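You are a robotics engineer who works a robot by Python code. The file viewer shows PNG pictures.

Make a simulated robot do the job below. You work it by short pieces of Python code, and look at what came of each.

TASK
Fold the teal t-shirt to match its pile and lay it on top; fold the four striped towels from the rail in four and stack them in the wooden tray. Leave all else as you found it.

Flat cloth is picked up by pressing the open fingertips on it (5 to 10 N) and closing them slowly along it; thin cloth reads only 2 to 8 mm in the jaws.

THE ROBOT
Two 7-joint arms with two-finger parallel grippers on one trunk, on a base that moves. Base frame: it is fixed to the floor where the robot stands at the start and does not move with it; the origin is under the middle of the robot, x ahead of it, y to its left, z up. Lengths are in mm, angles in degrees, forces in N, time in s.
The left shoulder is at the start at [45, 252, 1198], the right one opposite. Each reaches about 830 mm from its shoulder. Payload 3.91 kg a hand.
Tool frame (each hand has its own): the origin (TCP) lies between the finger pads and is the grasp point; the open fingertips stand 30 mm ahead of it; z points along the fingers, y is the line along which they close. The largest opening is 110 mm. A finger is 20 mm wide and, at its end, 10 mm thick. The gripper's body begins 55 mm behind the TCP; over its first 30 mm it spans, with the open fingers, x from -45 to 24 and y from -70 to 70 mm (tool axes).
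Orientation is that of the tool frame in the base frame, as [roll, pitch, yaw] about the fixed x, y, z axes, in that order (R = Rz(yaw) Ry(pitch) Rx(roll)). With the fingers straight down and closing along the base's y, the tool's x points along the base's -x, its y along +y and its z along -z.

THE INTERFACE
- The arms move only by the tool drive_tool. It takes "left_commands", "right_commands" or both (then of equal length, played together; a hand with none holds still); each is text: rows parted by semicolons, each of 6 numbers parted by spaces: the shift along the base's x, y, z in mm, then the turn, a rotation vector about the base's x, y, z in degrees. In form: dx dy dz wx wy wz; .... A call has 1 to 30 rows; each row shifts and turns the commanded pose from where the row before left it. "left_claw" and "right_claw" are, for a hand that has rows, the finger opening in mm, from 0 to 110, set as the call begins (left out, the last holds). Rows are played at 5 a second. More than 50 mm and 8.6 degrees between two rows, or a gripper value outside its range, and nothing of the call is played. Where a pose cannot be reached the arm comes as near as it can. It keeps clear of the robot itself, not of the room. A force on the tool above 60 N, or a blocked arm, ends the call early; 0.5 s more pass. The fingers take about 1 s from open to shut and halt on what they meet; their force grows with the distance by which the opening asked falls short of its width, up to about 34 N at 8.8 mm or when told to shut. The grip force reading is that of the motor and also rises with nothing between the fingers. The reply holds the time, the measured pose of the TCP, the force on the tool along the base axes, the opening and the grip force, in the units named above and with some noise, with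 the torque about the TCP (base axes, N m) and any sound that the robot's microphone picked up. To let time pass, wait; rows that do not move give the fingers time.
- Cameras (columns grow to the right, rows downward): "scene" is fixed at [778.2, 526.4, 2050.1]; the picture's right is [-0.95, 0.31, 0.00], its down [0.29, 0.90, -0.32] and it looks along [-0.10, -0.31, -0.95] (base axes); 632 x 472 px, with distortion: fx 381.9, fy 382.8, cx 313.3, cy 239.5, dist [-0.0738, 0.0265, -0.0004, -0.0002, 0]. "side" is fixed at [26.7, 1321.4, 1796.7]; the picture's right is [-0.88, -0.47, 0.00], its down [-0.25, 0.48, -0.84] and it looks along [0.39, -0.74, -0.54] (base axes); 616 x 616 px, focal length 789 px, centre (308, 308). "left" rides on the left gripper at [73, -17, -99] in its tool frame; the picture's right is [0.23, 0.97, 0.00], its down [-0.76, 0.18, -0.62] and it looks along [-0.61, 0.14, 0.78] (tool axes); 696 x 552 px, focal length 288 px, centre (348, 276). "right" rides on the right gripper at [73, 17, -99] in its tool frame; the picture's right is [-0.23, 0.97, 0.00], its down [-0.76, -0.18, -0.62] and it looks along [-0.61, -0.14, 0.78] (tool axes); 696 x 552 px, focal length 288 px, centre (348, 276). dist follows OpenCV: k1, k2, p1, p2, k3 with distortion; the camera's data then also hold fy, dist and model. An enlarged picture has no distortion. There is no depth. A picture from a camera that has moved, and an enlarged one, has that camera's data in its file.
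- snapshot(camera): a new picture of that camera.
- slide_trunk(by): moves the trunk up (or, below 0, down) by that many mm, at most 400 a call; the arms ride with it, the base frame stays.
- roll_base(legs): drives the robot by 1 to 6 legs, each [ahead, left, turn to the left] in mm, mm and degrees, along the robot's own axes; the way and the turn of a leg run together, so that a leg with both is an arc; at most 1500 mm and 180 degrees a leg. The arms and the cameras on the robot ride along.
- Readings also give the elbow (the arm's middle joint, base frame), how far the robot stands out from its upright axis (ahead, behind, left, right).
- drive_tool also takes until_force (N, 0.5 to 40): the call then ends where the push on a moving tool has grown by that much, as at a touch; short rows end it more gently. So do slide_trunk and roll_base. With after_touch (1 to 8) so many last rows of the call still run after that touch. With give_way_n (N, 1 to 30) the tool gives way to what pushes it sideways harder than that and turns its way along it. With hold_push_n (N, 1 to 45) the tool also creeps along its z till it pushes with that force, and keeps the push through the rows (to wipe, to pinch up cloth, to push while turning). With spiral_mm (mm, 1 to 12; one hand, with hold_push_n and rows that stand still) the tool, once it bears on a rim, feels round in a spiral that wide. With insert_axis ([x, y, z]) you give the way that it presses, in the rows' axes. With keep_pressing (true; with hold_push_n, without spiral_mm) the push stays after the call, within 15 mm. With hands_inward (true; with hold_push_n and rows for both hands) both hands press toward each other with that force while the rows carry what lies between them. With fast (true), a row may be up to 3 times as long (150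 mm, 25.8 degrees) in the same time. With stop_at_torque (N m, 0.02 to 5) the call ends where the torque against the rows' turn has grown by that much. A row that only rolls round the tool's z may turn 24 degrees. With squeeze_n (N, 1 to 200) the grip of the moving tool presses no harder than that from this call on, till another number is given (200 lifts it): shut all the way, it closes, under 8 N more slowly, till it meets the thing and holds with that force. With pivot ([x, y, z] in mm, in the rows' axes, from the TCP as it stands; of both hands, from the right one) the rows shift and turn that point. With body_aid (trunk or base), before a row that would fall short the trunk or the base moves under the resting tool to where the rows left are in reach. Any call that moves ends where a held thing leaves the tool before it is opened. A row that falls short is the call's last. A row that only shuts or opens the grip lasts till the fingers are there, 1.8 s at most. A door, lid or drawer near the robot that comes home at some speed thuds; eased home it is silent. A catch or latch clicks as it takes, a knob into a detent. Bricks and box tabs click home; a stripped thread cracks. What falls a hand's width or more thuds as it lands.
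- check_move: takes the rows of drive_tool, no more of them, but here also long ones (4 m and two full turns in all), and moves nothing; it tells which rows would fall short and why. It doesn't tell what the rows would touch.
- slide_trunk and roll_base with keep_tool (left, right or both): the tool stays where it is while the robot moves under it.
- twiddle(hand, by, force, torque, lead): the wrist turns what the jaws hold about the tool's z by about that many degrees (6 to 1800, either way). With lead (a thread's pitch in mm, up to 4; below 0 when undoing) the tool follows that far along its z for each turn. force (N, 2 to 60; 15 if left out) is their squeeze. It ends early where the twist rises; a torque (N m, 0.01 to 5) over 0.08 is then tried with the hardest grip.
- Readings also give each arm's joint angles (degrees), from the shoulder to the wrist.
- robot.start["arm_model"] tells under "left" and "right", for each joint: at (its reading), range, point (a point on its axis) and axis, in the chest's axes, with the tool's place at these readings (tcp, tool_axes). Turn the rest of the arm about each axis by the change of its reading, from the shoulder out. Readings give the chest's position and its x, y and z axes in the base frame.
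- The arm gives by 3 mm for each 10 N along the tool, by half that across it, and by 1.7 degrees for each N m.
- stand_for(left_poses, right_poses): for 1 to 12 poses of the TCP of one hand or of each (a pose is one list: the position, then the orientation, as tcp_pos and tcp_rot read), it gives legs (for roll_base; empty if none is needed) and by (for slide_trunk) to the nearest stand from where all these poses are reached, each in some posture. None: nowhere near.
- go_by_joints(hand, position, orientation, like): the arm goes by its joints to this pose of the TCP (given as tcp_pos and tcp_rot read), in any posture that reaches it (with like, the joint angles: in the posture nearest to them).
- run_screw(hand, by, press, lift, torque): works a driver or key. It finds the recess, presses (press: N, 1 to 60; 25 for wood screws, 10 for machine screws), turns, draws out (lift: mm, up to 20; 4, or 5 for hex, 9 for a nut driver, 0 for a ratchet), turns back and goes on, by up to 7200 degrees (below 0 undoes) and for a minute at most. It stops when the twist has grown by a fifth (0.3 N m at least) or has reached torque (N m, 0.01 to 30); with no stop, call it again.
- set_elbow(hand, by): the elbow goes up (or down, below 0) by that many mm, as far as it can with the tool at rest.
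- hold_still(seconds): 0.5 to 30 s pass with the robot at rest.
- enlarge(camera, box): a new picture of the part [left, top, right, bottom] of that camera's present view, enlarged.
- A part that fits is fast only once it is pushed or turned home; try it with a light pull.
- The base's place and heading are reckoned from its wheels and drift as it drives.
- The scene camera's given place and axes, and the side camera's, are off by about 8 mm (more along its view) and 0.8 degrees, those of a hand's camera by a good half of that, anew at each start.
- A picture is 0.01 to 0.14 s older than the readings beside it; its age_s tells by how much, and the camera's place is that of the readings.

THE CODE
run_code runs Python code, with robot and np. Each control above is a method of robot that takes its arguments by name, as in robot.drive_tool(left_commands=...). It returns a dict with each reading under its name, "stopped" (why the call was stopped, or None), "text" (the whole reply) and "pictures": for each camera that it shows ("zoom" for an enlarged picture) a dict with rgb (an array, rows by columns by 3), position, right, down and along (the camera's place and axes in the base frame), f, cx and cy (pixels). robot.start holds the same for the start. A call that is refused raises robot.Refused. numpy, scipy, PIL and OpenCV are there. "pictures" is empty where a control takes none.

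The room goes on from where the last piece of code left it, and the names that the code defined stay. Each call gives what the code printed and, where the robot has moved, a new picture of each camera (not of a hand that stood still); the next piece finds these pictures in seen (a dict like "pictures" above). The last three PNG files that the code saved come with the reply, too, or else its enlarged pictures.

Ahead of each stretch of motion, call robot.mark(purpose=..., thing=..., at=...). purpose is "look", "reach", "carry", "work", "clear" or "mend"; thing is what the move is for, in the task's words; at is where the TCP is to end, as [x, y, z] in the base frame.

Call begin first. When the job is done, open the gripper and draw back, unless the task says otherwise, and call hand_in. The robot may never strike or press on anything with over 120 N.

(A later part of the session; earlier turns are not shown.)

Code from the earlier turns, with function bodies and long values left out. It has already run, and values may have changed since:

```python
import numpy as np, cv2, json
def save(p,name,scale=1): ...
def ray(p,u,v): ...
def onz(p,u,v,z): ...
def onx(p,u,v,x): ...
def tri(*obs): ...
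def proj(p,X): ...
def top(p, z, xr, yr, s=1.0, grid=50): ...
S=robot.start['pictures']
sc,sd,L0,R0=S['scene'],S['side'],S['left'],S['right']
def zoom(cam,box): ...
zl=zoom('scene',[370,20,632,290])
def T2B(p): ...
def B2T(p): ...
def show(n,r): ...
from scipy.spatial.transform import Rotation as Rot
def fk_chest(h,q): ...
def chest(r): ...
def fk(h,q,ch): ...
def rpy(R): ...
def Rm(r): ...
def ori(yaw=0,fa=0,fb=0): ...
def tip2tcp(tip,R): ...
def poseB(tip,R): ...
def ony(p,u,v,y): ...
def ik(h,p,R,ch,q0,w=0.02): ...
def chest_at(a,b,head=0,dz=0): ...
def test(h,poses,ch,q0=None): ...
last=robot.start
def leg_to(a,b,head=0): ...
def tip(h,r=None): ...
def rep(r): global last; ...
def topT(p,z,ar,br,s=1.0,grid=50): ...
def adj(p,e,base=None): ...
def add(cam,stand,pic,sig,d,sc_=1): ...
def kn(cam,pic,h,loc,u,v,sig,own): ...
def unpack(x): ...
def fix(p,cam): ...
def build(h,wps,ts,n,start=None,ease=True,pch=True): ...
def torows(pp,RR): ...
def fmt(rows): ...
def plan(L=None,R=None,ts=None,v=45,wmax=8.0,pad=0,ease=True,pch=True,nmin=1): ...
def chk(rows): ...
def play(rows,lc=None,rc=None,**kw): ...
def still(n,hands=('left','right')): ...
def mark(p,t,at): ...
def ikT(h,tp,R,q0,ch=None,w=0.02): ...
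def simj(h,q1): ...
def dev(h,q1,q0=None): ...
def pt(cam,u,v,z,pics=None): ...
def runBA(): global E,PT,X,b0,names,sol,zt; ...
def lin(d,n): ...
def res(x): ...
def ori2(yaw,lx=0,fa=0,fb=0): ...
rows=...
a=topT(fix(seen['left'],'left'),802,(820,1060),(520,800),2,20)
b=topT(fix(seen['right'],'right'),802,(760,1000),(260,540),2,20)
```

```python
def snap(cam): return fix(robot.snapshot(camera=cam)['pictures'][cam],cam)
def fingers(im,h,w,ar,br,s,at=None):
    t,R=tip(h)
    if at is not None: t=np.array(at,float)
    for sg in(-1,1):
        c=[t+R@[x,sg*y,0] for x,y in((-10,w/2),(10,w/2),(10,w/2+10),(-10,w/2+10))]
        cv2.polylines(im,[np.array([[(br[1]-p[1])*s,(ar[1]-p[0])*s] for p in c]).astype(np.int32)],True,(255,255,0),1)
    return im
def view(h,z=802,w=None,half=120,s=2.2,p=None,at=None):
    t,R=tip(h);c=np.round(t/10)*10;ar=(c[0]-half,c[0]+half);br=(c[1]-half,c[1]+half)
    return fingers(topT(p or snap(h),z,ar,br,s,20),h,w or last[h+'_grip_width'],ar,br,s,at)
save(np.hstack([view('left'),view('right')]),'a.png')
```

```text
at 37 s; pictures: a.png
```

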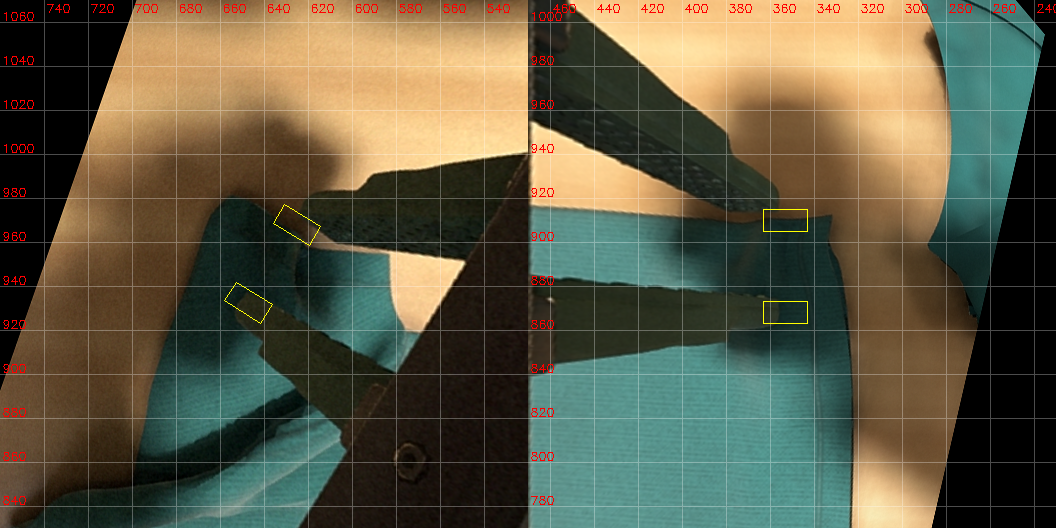

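```python
def pinch(L=None,R=None,f=7,sq=15,n=4,v=20):
    rows=plan(L=L,R=R,v=v);hands=tuple(rows)
    play(rows)
    r=robot.drive_tool(**{h+'_commands':fmt(np.zeros((n,6))) for h in hands},hold_push_n=f)
    rep(r)
    return play(still(3,hands),0 if L else None,0 if R else None,hold_push_n=f,squeeze_n=sq)
r=pinch(L=[([948,637,808],ori2(-122,15))],R=[([892,349,803],ori(90))])
```

```text
t 37.5 stopped None base [344. 504.] 0.2 chest [ 367.  505. 1204.]
  left tip [948.8 637.4 808.3] z [ 0.14  0.22 -0.97] y [ 0.84 -0.54 -0.  ] F [0.  0.2 0.3] w 31.7 gf 0.0 q [ 86.  11. -78.  59.  52. -88. -74.] el [ 691.  792. 1067.]
  right tip [891.6 349.9 803.4] z [ 0.  0. -1.] y [-1. -0. -0.] F [-0.1 -0.3 -0.3] w 31.7 gf 0.0 q [ 76.  23. -64.  76.  57. -92. -45.] el [ 656.  149. 1030.]
  > left joints allow a turn about the tool's z of: [100.0, -280.0]
  > right joints allow a turn about the tool's z of: [260.0, -130.0]
t 38.5 stopped None base [344. 504.] 0.2 chest [ 366.  505. 1205.]
  left tip [949.6 638.3 803.5] z [ 0.14  0.22 -0.97] y [ 0.84 -0.54 -0.  ] F [-1.  -0.6  8.4] w 31.5 gf 0.0 q [ 85.  11. -78.  58.  51. -87. -75.] el [ 691.  791. 1065.]
  right tip [891.9 349.2 798.5] z [-0. -0. -1.] y [-1. -0.  0.] F [-0.1 -0.6  7.7] w 31.7 gf 0.0 q [ 76.  22. -64.  75.  57. -91. -45.] el [ 657.  151. 1029.]
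  > left joints allow a turn about the tool's z of: [100.0, -280.0]
  > right joints allow a turn about the tool's z of: [260.0, -130.0]
t 40.9 stopped None base [344. 504.] 0.2 chest [ 366.  505. 1204.]
  left tip [949.7 638.3 803.7] z [ 0.14  0.22 -0.97] y [ 0.85 -0.53  0.  ] F [0.3 1.  5.8] w 4.4 gf 15.6 q [ 85.  11. -78.  58.  51. -87. -75.] el [ 691.  791. 1065.]
  right tip [891.7 349.7 798.6] z [-0.  0. -1.] y [-1. -0.  0.] F [-0.5 -0.9  8. ] w 4.2 gf 14.9 q [ 76.  22. -64.  75.  57. -91. -45.] el [ 657.  151. 1029.]
  > left joints allow a turn about the tool's z of: [100.0, -280.0]
  > right joints allow a turn about the tool's z of: [260.0, -130.0]
at 41 s; pictures: scene, right, left, side
```

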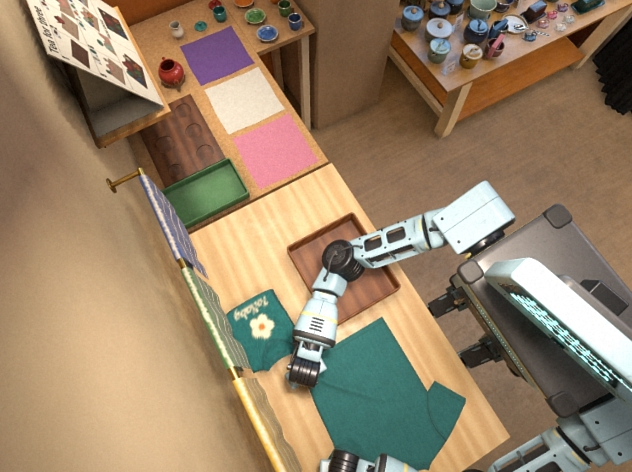

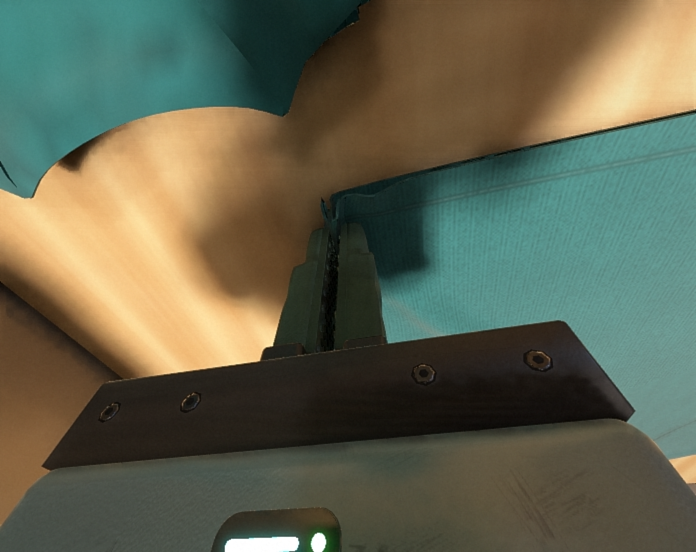

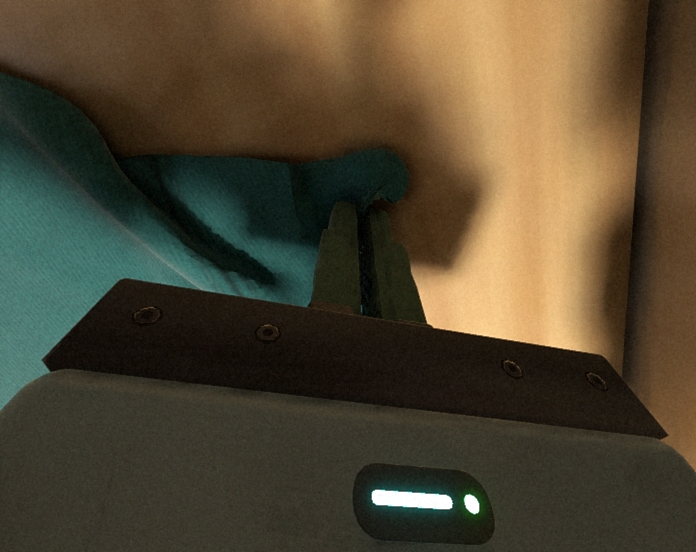

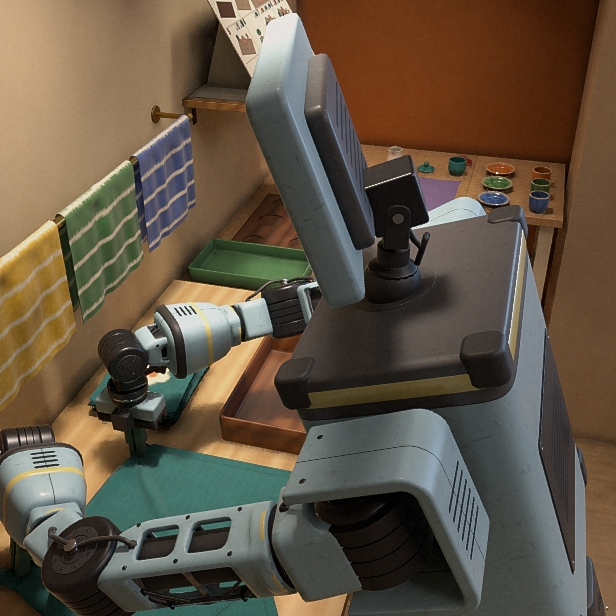

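```python
def sview(ar=(440,1040),br=(280,840),s=1.3,z=801,grid=50,cam='scene',marks=True):
    p0=fix(S[cam],cam)
    c=np.array([[a,b,z] for a in ar for b in br]);uv=proj(p0,T2B(c));H,W=S[cam]['rgb'].shape[:2]
    box=[max(0,uv[:,0].min()),max(0,uv[:,1].min()),min(W,uv[:,0].max()),min(H,uv[:,1].max())]
    p=fix(zoom(cam,box),cam);im=topT(p,z,ar,br,s,grid)
    if marks:
        for h in('left','right'):
            t,_=tip(h);o=B2T(p['position']);q=o+(t-o)*(z-o[2])/(t[2]-o[2])
            cv2.circle(im,(int((br[1]-q[1])*s),int((ar[1]-q[0])*s)),3,(255,255,0),-1)
    return im
save(sview(s=1.5,grid=20),'a.png')
print(pt('right',289,116,828),pt('right',33,197,828),pt('right',696,111,801),pt('right',333,194,803),pt('left',648,0,799),pt('left',623,375,799))
```

```text
[891.8 287.7 828. ] [987.1 291.5 828. ] [748.7 323.  801. ] [888.8 323.2 803. ] [1089.4  681.2  799. ] [1086.2  469.6  799. ]
at 41 s; pictures: a.png
```

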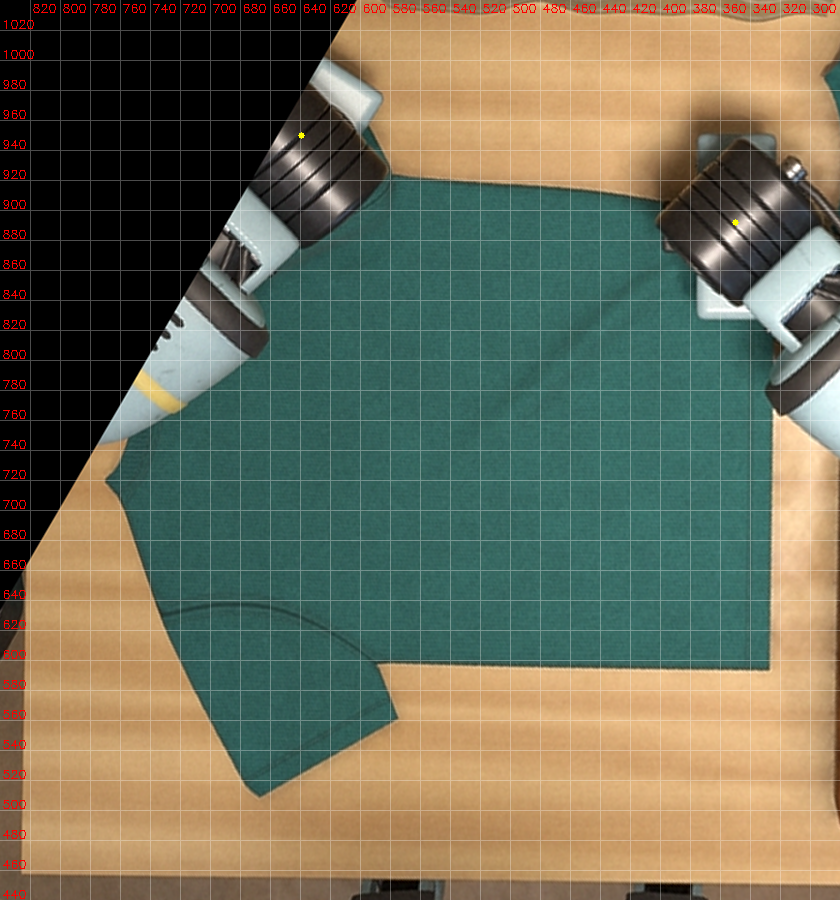

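```python
mark('work','teal t-shirt',[710,640,840])
rows=plan(L=[([942,638,860],ori2(-112,8,10)),([880,638,912],ori2(-95,0,22)),([790,638,898],ori2(-78,0,32)),([732,638,820],ori2(-66,0,35))],
          R=[([888,349,822],ori(90,8)),([865,349,843],ori(90,20)),([830,349,840],ori(90,31)),([806,349,815],ori(90,37))],v=25)
if chk(rows): r=play(rows)
save(sview(s=1.5,grid=20),'a.png')
zz=zoom('side',[40,400,300,616]);save(zz,'b.png',1.4)
```

```text
16 rows: every row is in reach
t 44.6 stopped None base [344. 504.] 0.2 chest [ 367.  505. 1205.]
  left tip [731.9 638.3 816.5] z [ 0.57 -0.   -0.82] y [0.75 0.41 0.52] F [ 0.3 -0.7  0.8] w 4.4 gf 14.3 q [ 53.  38. -75. 131.   8. -93.  12.] el [545. 940. 969.]
  right tip [805.9 348.3 811.4] z [ 0.6 -0.  -0.8] y [-0.8 -0.  -0.6] F [ 0.2 -0.  -0.2] w 4.0 gf 15.0 q [ 59.  40. -73. 121.  13. -83. -16.] el [565.  60. 991.]
  > left joints allow a turn about the tool's z of: [250.0, -180.0]
  > right joints allow a turn about the tool's z of: [200.0, -210.0]
at 45 s; pictures: scene, right, left, side, a.png, b.png
```

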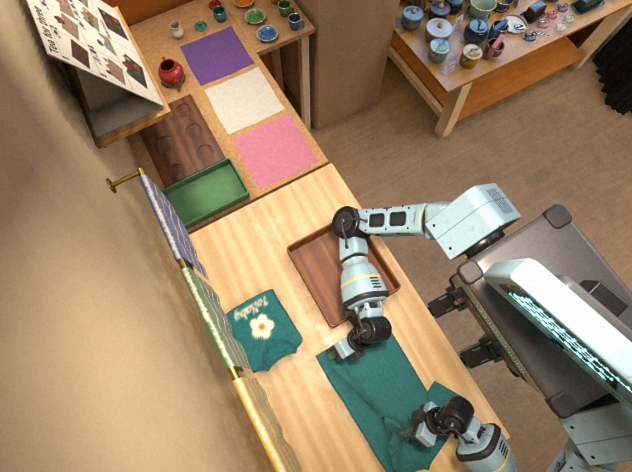

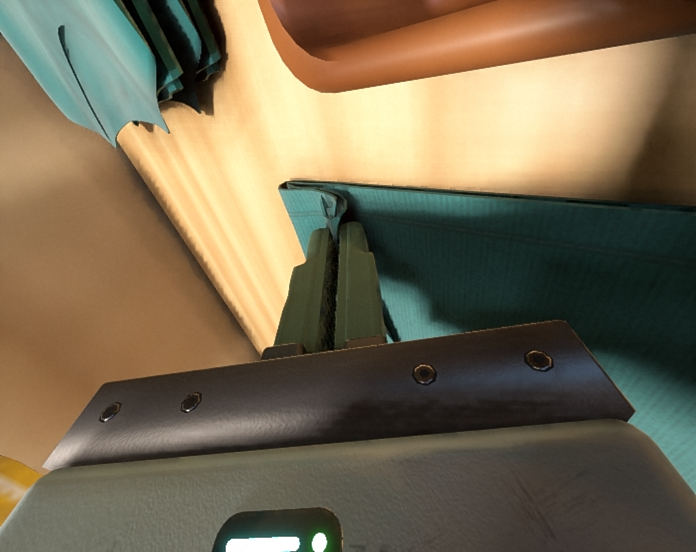

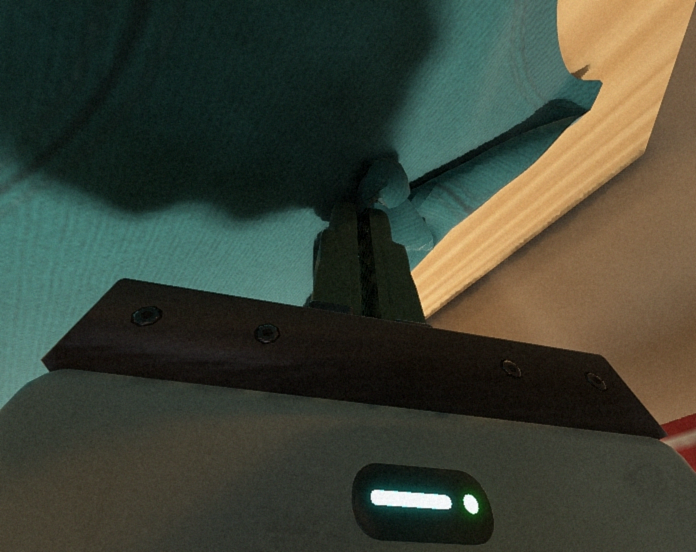

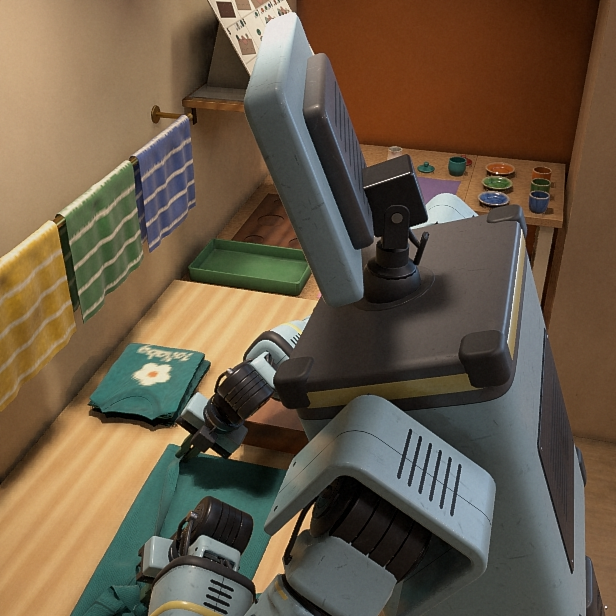

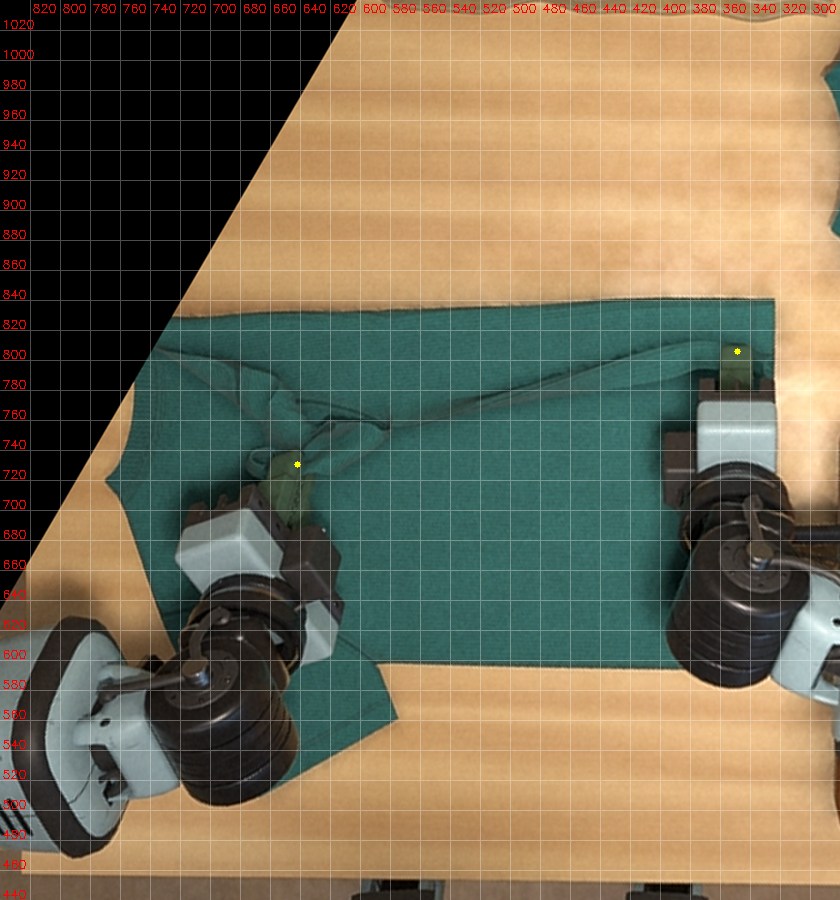

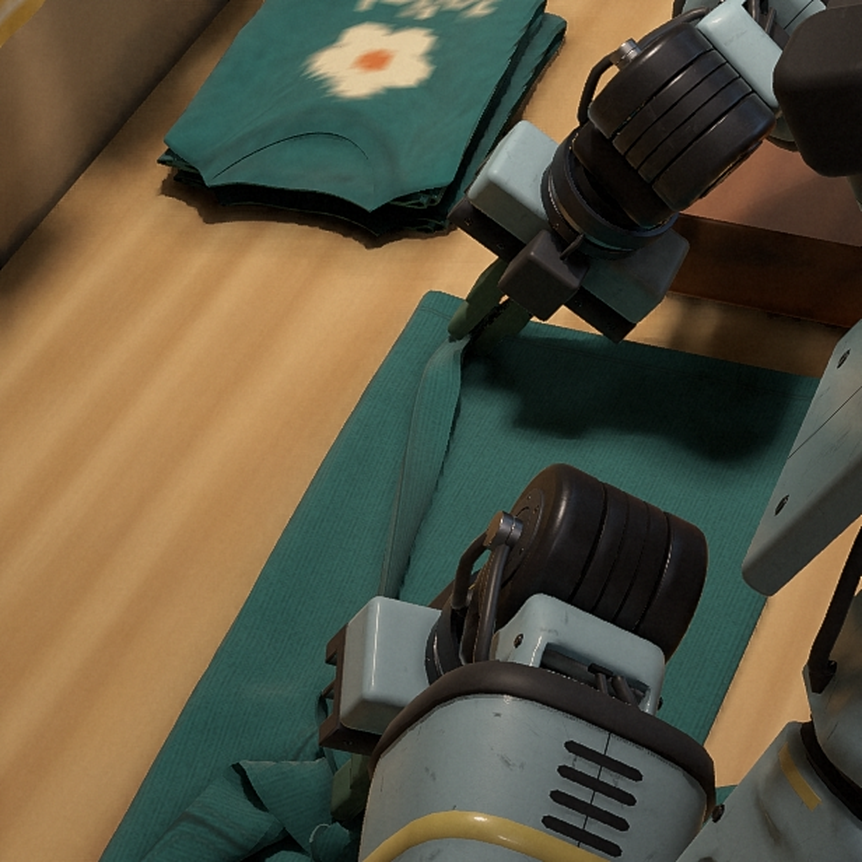

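```python
mark('mend','teal t-shirt',[720,640,836])
rows=plan(L=[([795,640,875],ori2(-78,0,28)),([860,640,921],ori2(-90,0,18))],R=[([830,349,830],ori(90,30)),([856,349,842],ori(90,20))],v=25)
if chk(rows): r=play(rows)
save(sview(s=1.3,grid=20),'a.png')
zz=zoom('side',[40,400,300,616]);save(zz,'b.png',1.4)
```

```text
9 rows: every row is in reach
t 47.0 stopped None base [344. 504.] 0.2 chest [ 367.  505. 1205.]
  left tip [859.5 640.4 921.2] z [ 0.31  0.   -0.95] y [0.95 0.   0.31] F [ 0.1 -0.3  0. ] w 4.2 gf 14.1 q [ 79.  31. -64. 107.  50. -98. -26.] el [ 651.  904. 1058.]
  right tip [856.3 348.9 842.2] z [ 0.35  0.   -0.94] y [-0.94  0.   -0.35] F [ 0.   0.  -0.2] w 4.0 gf 14.9 q [ 70.  34. -66. 106.  41. -88. -28.] el [ 618.   88. 1023.]
  > left joints allow a turn about the tool's z of: [160.0, -220.0]
  > right joints allow a turn about the tool's z of: [250.0, -180.0]
at 47 s; pictures: scene, right, left, side, a.png, b.png
```

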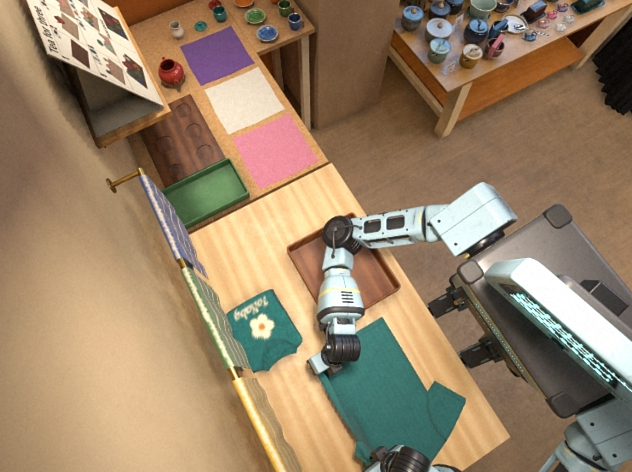

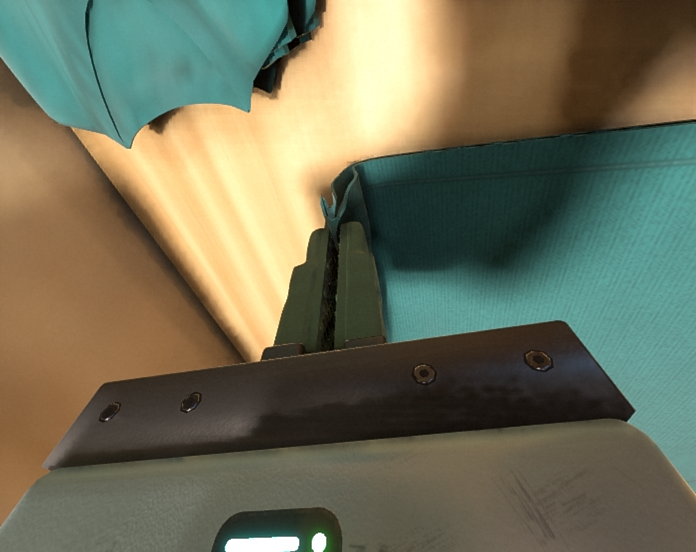

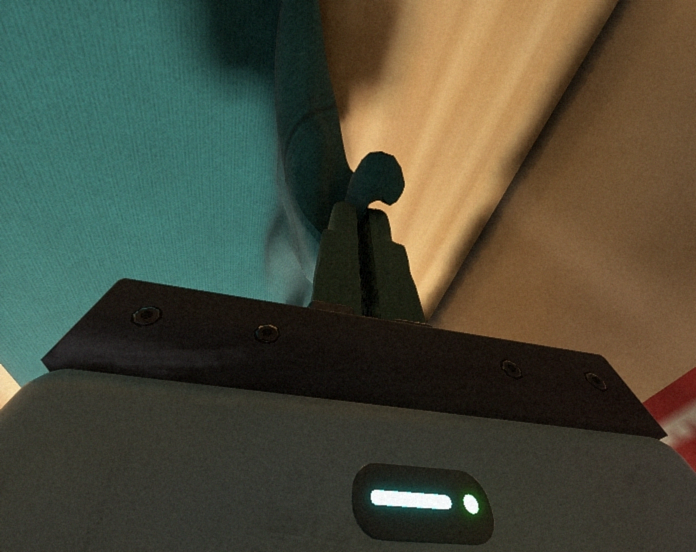

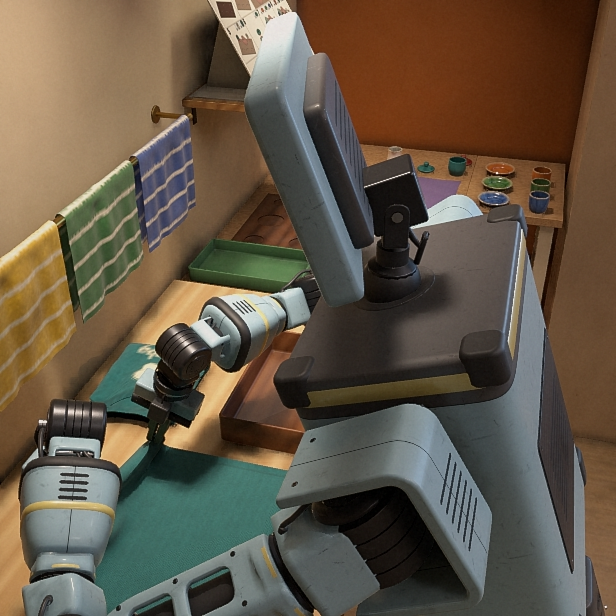

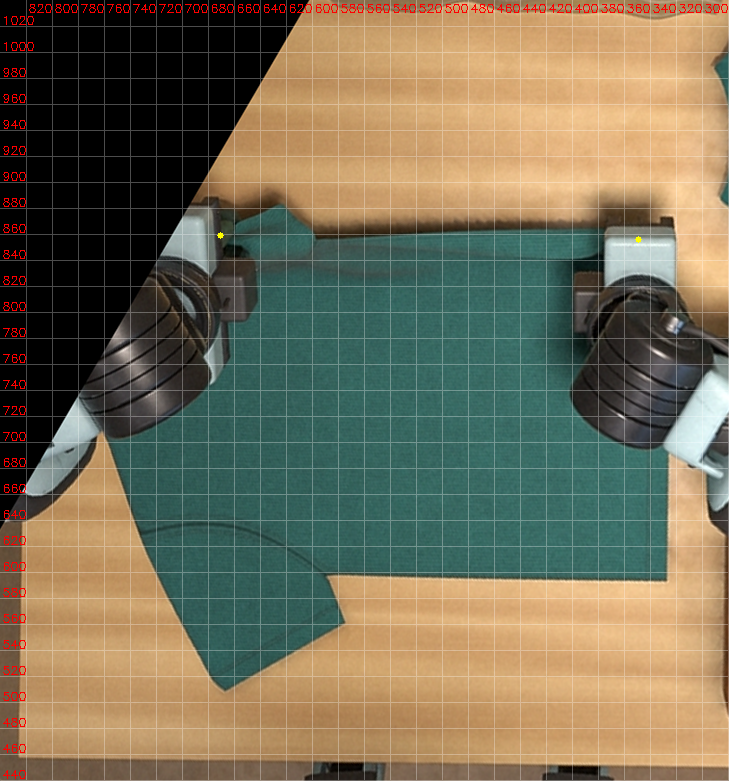

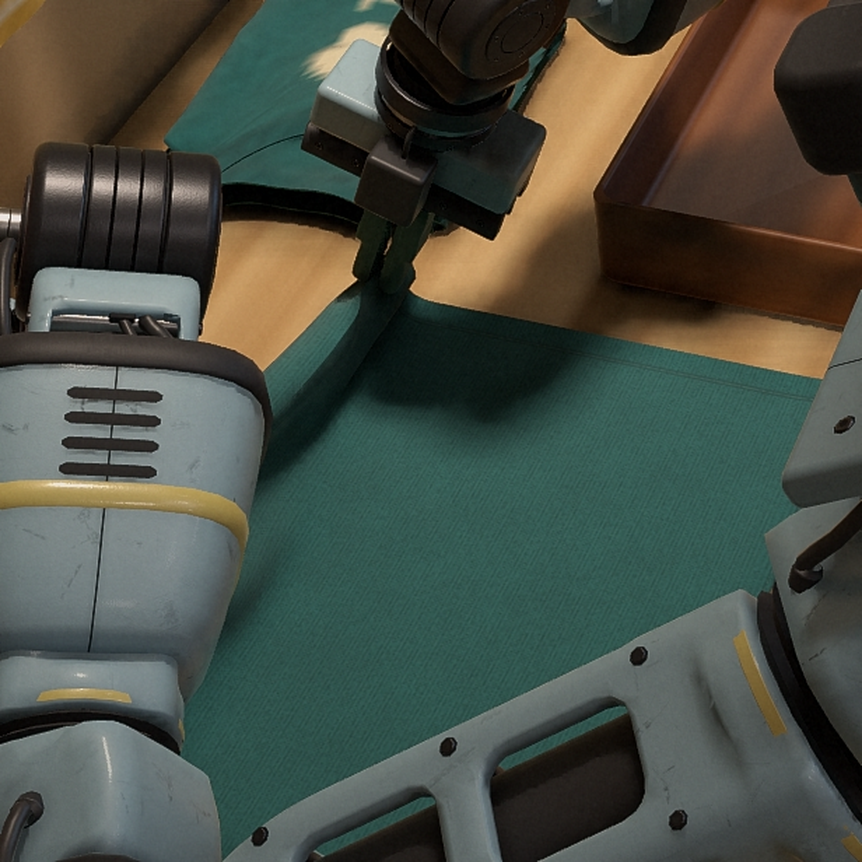

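```python
mark('work','teal t-shirt',[716,640,834])
rows=plan(L=[([800,640,868],ori2(-80,0,34)),([736,640,812],ori2(-70,0,46))],R=[([832,349,828],ori(90,33)),([806,349,812],ori(90,42))],v=25)
if chk(rows): r=play(rows)
save(sview(s=1.3,grid=20),'a.png')
zz=zoom('side',[40,400,300,616]);save(zz,'b.png',1.4)
```

```text
9 rows: every row is in reach
t 49.6 stopped None base [344. 504.] 0.2 chest [ 367.  505. 1205.]
  left tip [737.2 639.8 814.1] z [ 0.72 -0.01 -0.69] y [0.65 0.34 0.68] F [ 1.5 -1.2  4.3] w 4.2 gf 13.7 q [ 51.  40. -81. 131.  -9. -89.  13.] el [531. 947. 965.]
  right tip [805.6 349.1 812.1] z [ 0.66 -0.   -0.75] y [-0.75 -0.   -0.66] F [ 0.2 -0.  -0.4] w 4.0 gf 15.1 q [ 57.  41. -74. 122.   6. -81. -13.] el [557.  58. 987.]
  > left joints allow a turn about the tool's z of: [240.0, -200.0]
  > right joints allow a turn about the tool's z of: [200.0, -220.0]
at 50 s; pictures: scene, right, left, side, a.png, b.png
```

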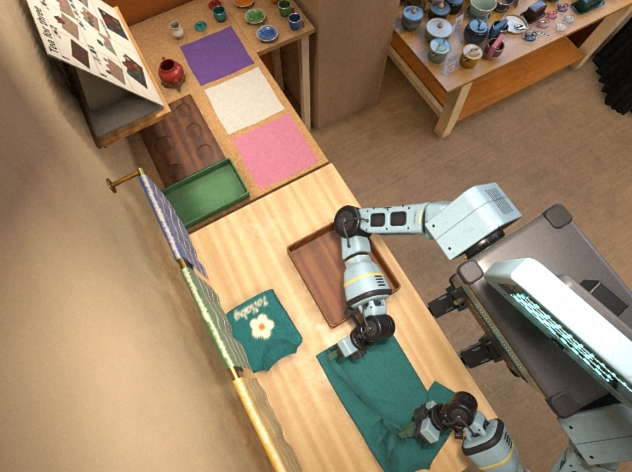

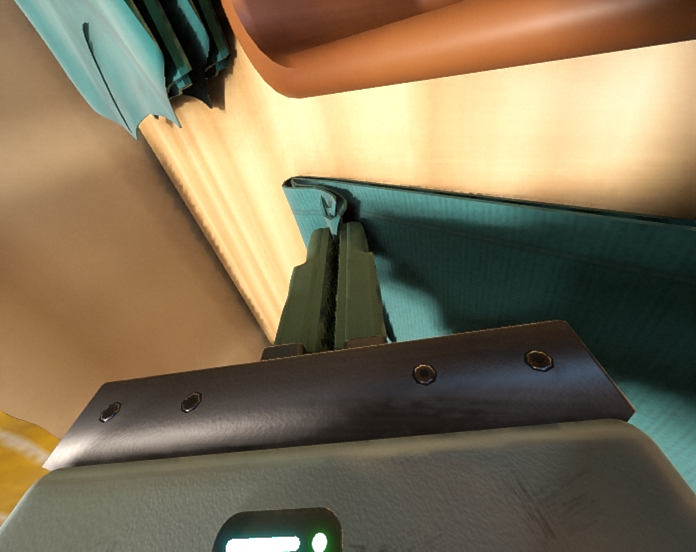

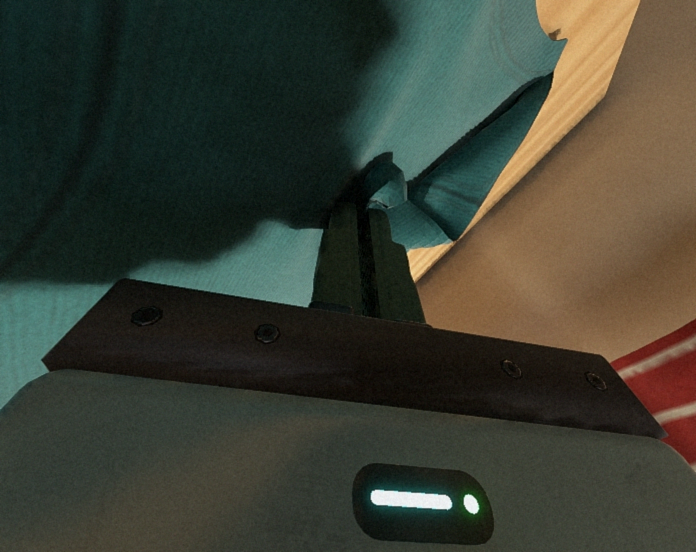

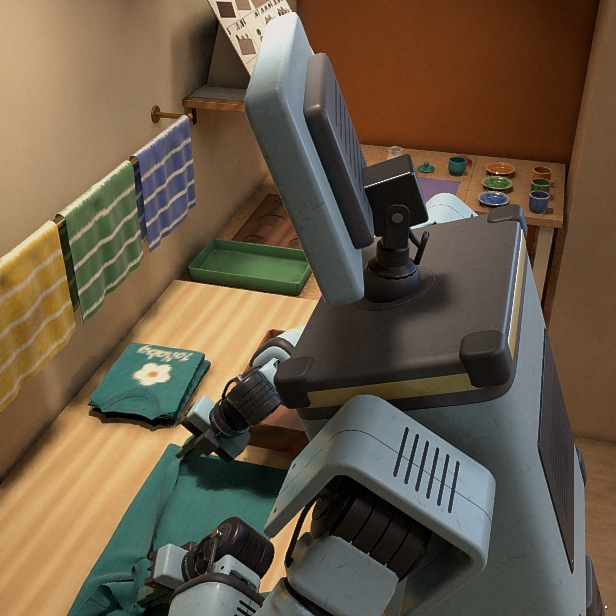

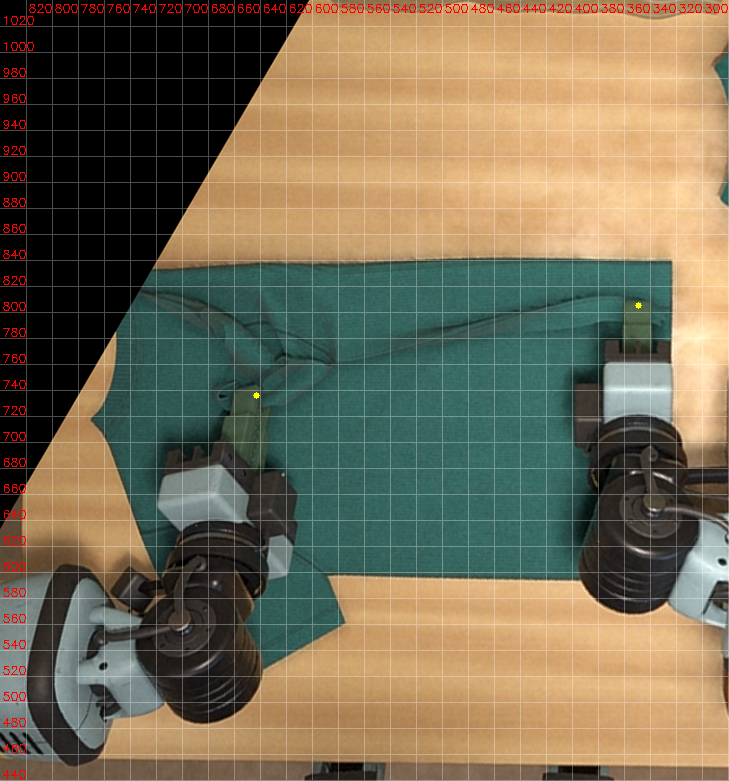

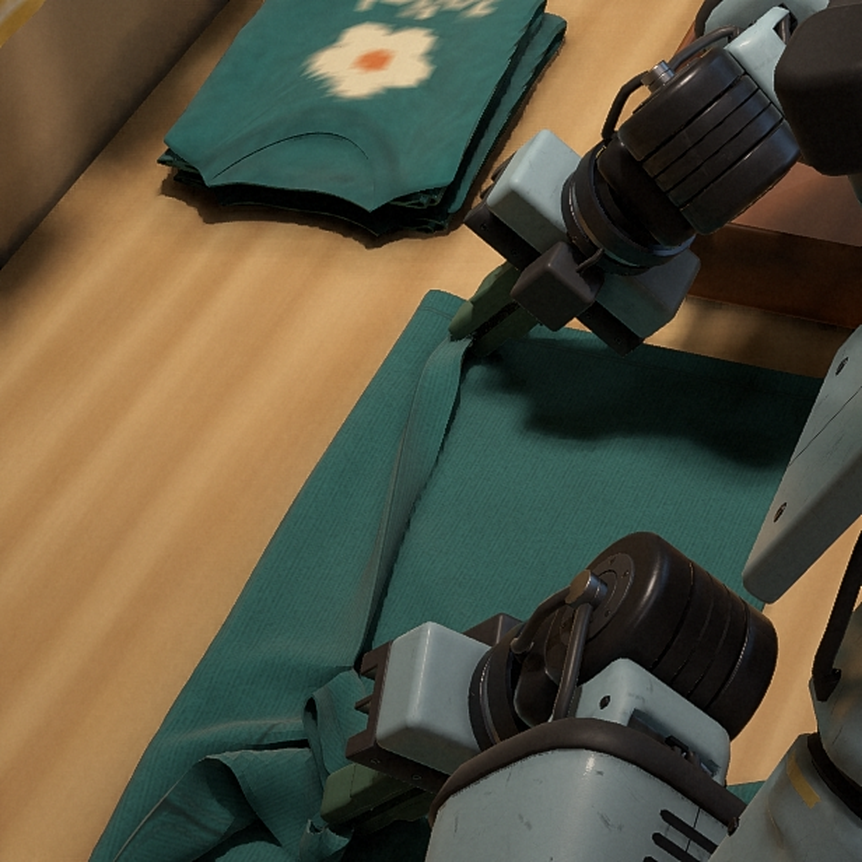

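```python
mark('mend','teal t-shirt',[730,640,836])
rows=plan(L=[([810,640,872],ori2(-82,0,26)),([870,640,892],ori2(-92,0,16)),([920,640,858],ori2(-100,5,8))],
          R=[([830,349,830],ori(90,30)),([852,349,834],ori(90,18)),([875,349,820],ori(90,8))],v=30)
if chk(rows): r=play(rows)
mark('work','teal t-shirt',[730,640,836])
rows=plan(L=[([885,640,862],ori2(-95,0,20)),([815,640,852],ori2(-84,0,32)),([748,640,816],ori2(-76,0,38))],
          R=[([864,349,826],ori(90,20)),([842,349,826],ori(90,33)),([816,349,813],ori(90,42))],v=22)
if chk(rows): r=play(rows)
save(sview(s=1.3,grid=20),'a.png')
zz=zoom('side',[40,400,300,616]);save(zz,'b.png',1.4)
```

```text
9 rows: every row is in reach
t 52.2 stopped None base [344. 504.] 0.2 chest [ 367.  505. 1205.]
  left tip [918.9 640.3 857. ] z [ 0.15  0.09 -0.98] y [ 0.98 -0.18  0.13] F [0.  0.1 0.6] w 4.2 gf 13.6 q [ 83.  21. -70.  79.  54. -93. -48.] el [ 678.  848. 1064.]
  right tip [875.  349.  820.3] z [ 0.15  0.   -0.99] y [-0.99  0.01 -0.15] F [-0.4  0.2  0. ] w 4.0 gf 13.6 q [ 74.  29. -65.  91.  52. -89. -36.] el [ 639.  116. 1028.]
  > left joints allow a turn about the tool's z of: [130.0, -260.0]
  > right joints allow a turn about the tool's z of: [260.0, -140.0]
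11 rows: every row is in reach
t 54.9 stopped None base [344. 504.] 0.2 chest [ 367.  505. 1205.]
  left tip [748.  639.8 816. ] z [ 0.62  0.   -0.79] y [0.76 0.24 0.6 ] F [ 0.7 -0.6  0.8] w 4.2 gf 14.1 q [ 55.  39. -77. 129.   5. -91.   4.] el [553. 941. 976.]
  right tip [816.5 348.9 812.3] z [ 0.66 -0.01 -0.75] y [-0.75 -0.   -0.66] F [ 0.2  0.1 -0.1] w 4.0 gf 14.0 q [ 58.  40. -74. 120.   7. -81. -14.] el [564.  62. 990.]
  > left joints allow a turn about the tool's z of: [240.0, -190.0]
  > right joints allow a turn about the tool's z of: [200.0, -220.0]
at 55 s; pictures: scene, right, left, side, a.png, b.png
```

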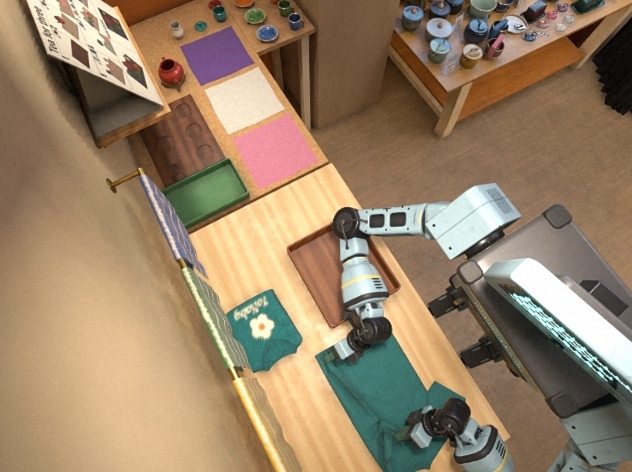

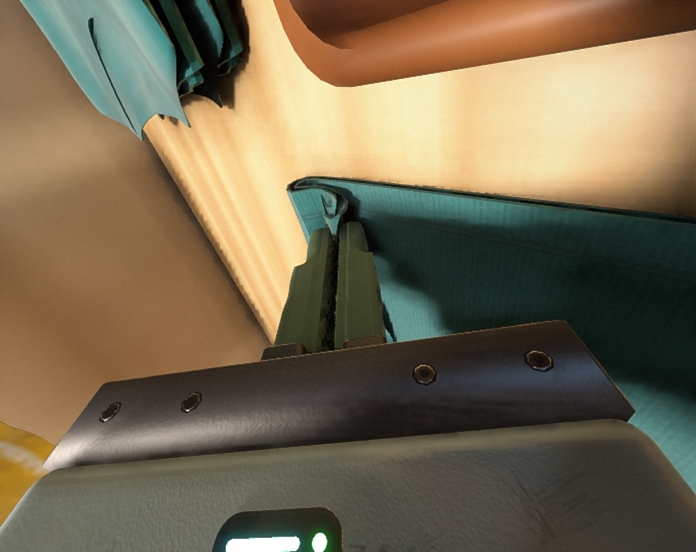

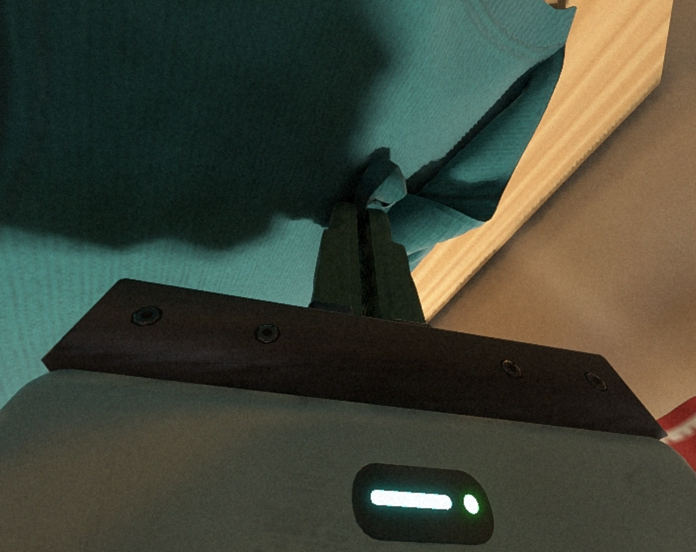

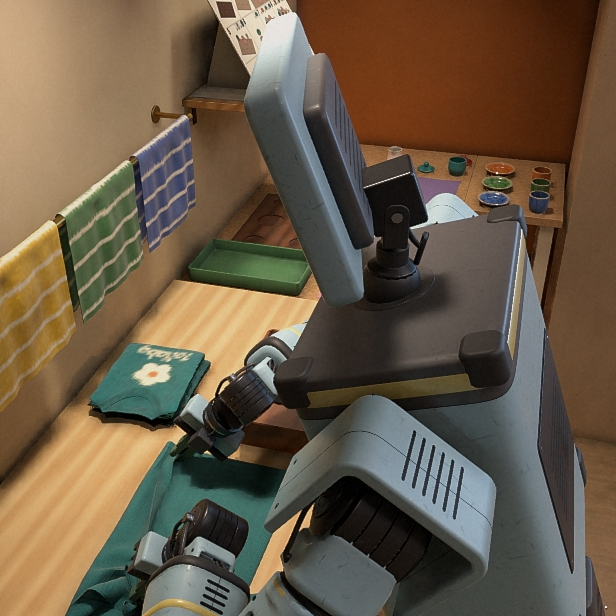

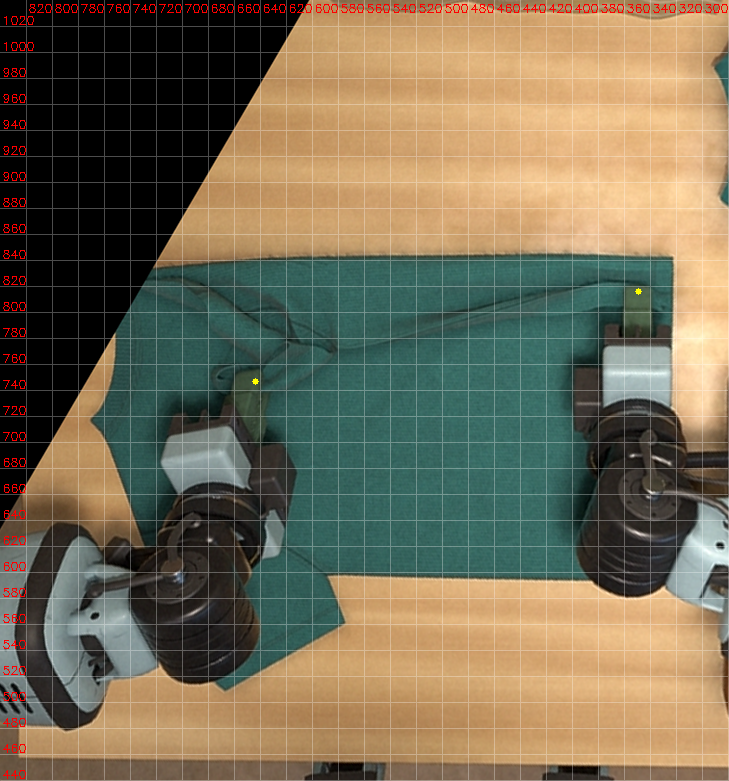

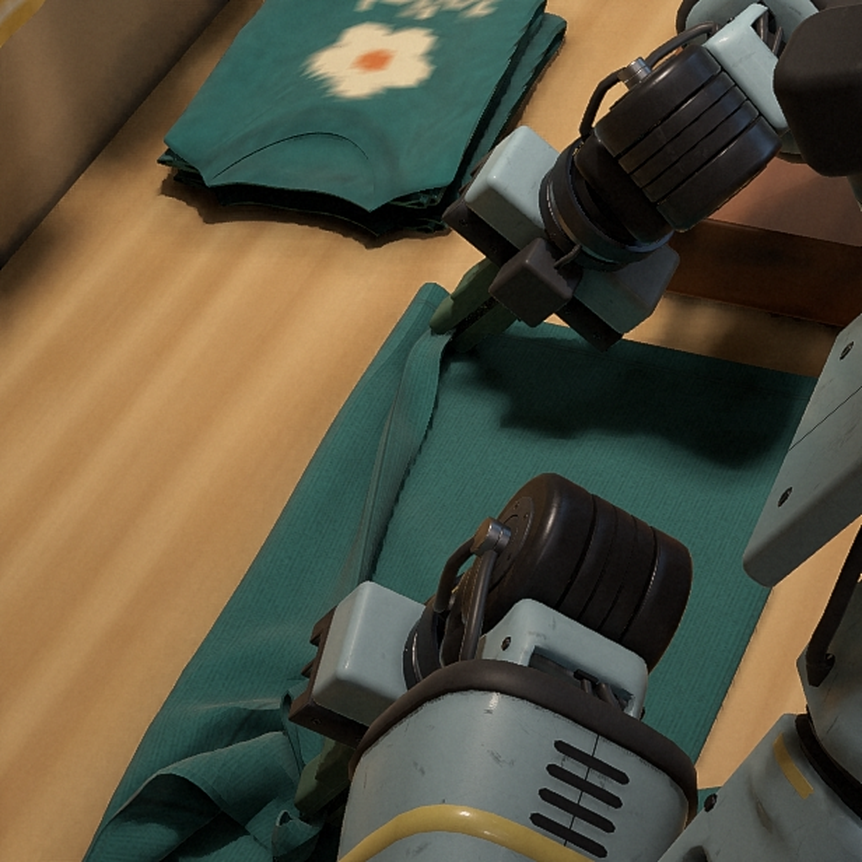

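```python
mark('clear','teal t-shirt',[700,640,860])
rows=plan(L=[([742,640,824],ori2(-76,0,36)),([715,640,835],ori2(-80,0,28))],R=[([810,349,820],ori(90,40)),([785,349,830],ori(90,30))],v=10,ease=False)
if chk(rows): r=play(rows,24,24)
save(sview(s=1.3,grid=20),'a.png')
zz=zoom('side',[40,400,300,616]);save(zz,'b.png',1.4)
```

```text
4 rows: every row is in reach
t 56.7 stopped None base [344. 504.] 0.2 chest [ 367.  505. 1205.]
  left tip [715.9 640.4 833.9] z [ 0.47 -0.01 -0.88] y [0.87 0.18 0.46] F [ 0.2 -0.4  0.4] w 24.2 gf 0.1 q [ 58.  39. -74. 134.  20. -98.   0.] el [562. 942. 983.]
  right tip [784.8 349.3 830.1] z [ 0.5   0.   -0.86] y [-0.86  0.   -0.5 ] F [ 0.3  0.  -0.5] w 24.0 gf 0.0 q [ 61.  41. -70. 125.  23. -88. -16.] el [ 572.   57. 1000.]
  > left joints allow a turn about the tool's z of: [230.0, -200.0]
  > right joints allow a turn about the tool's z of: [210.0, -210.0]
at 57 s; pictures: scene, right, left, side, a.png, b.png
```

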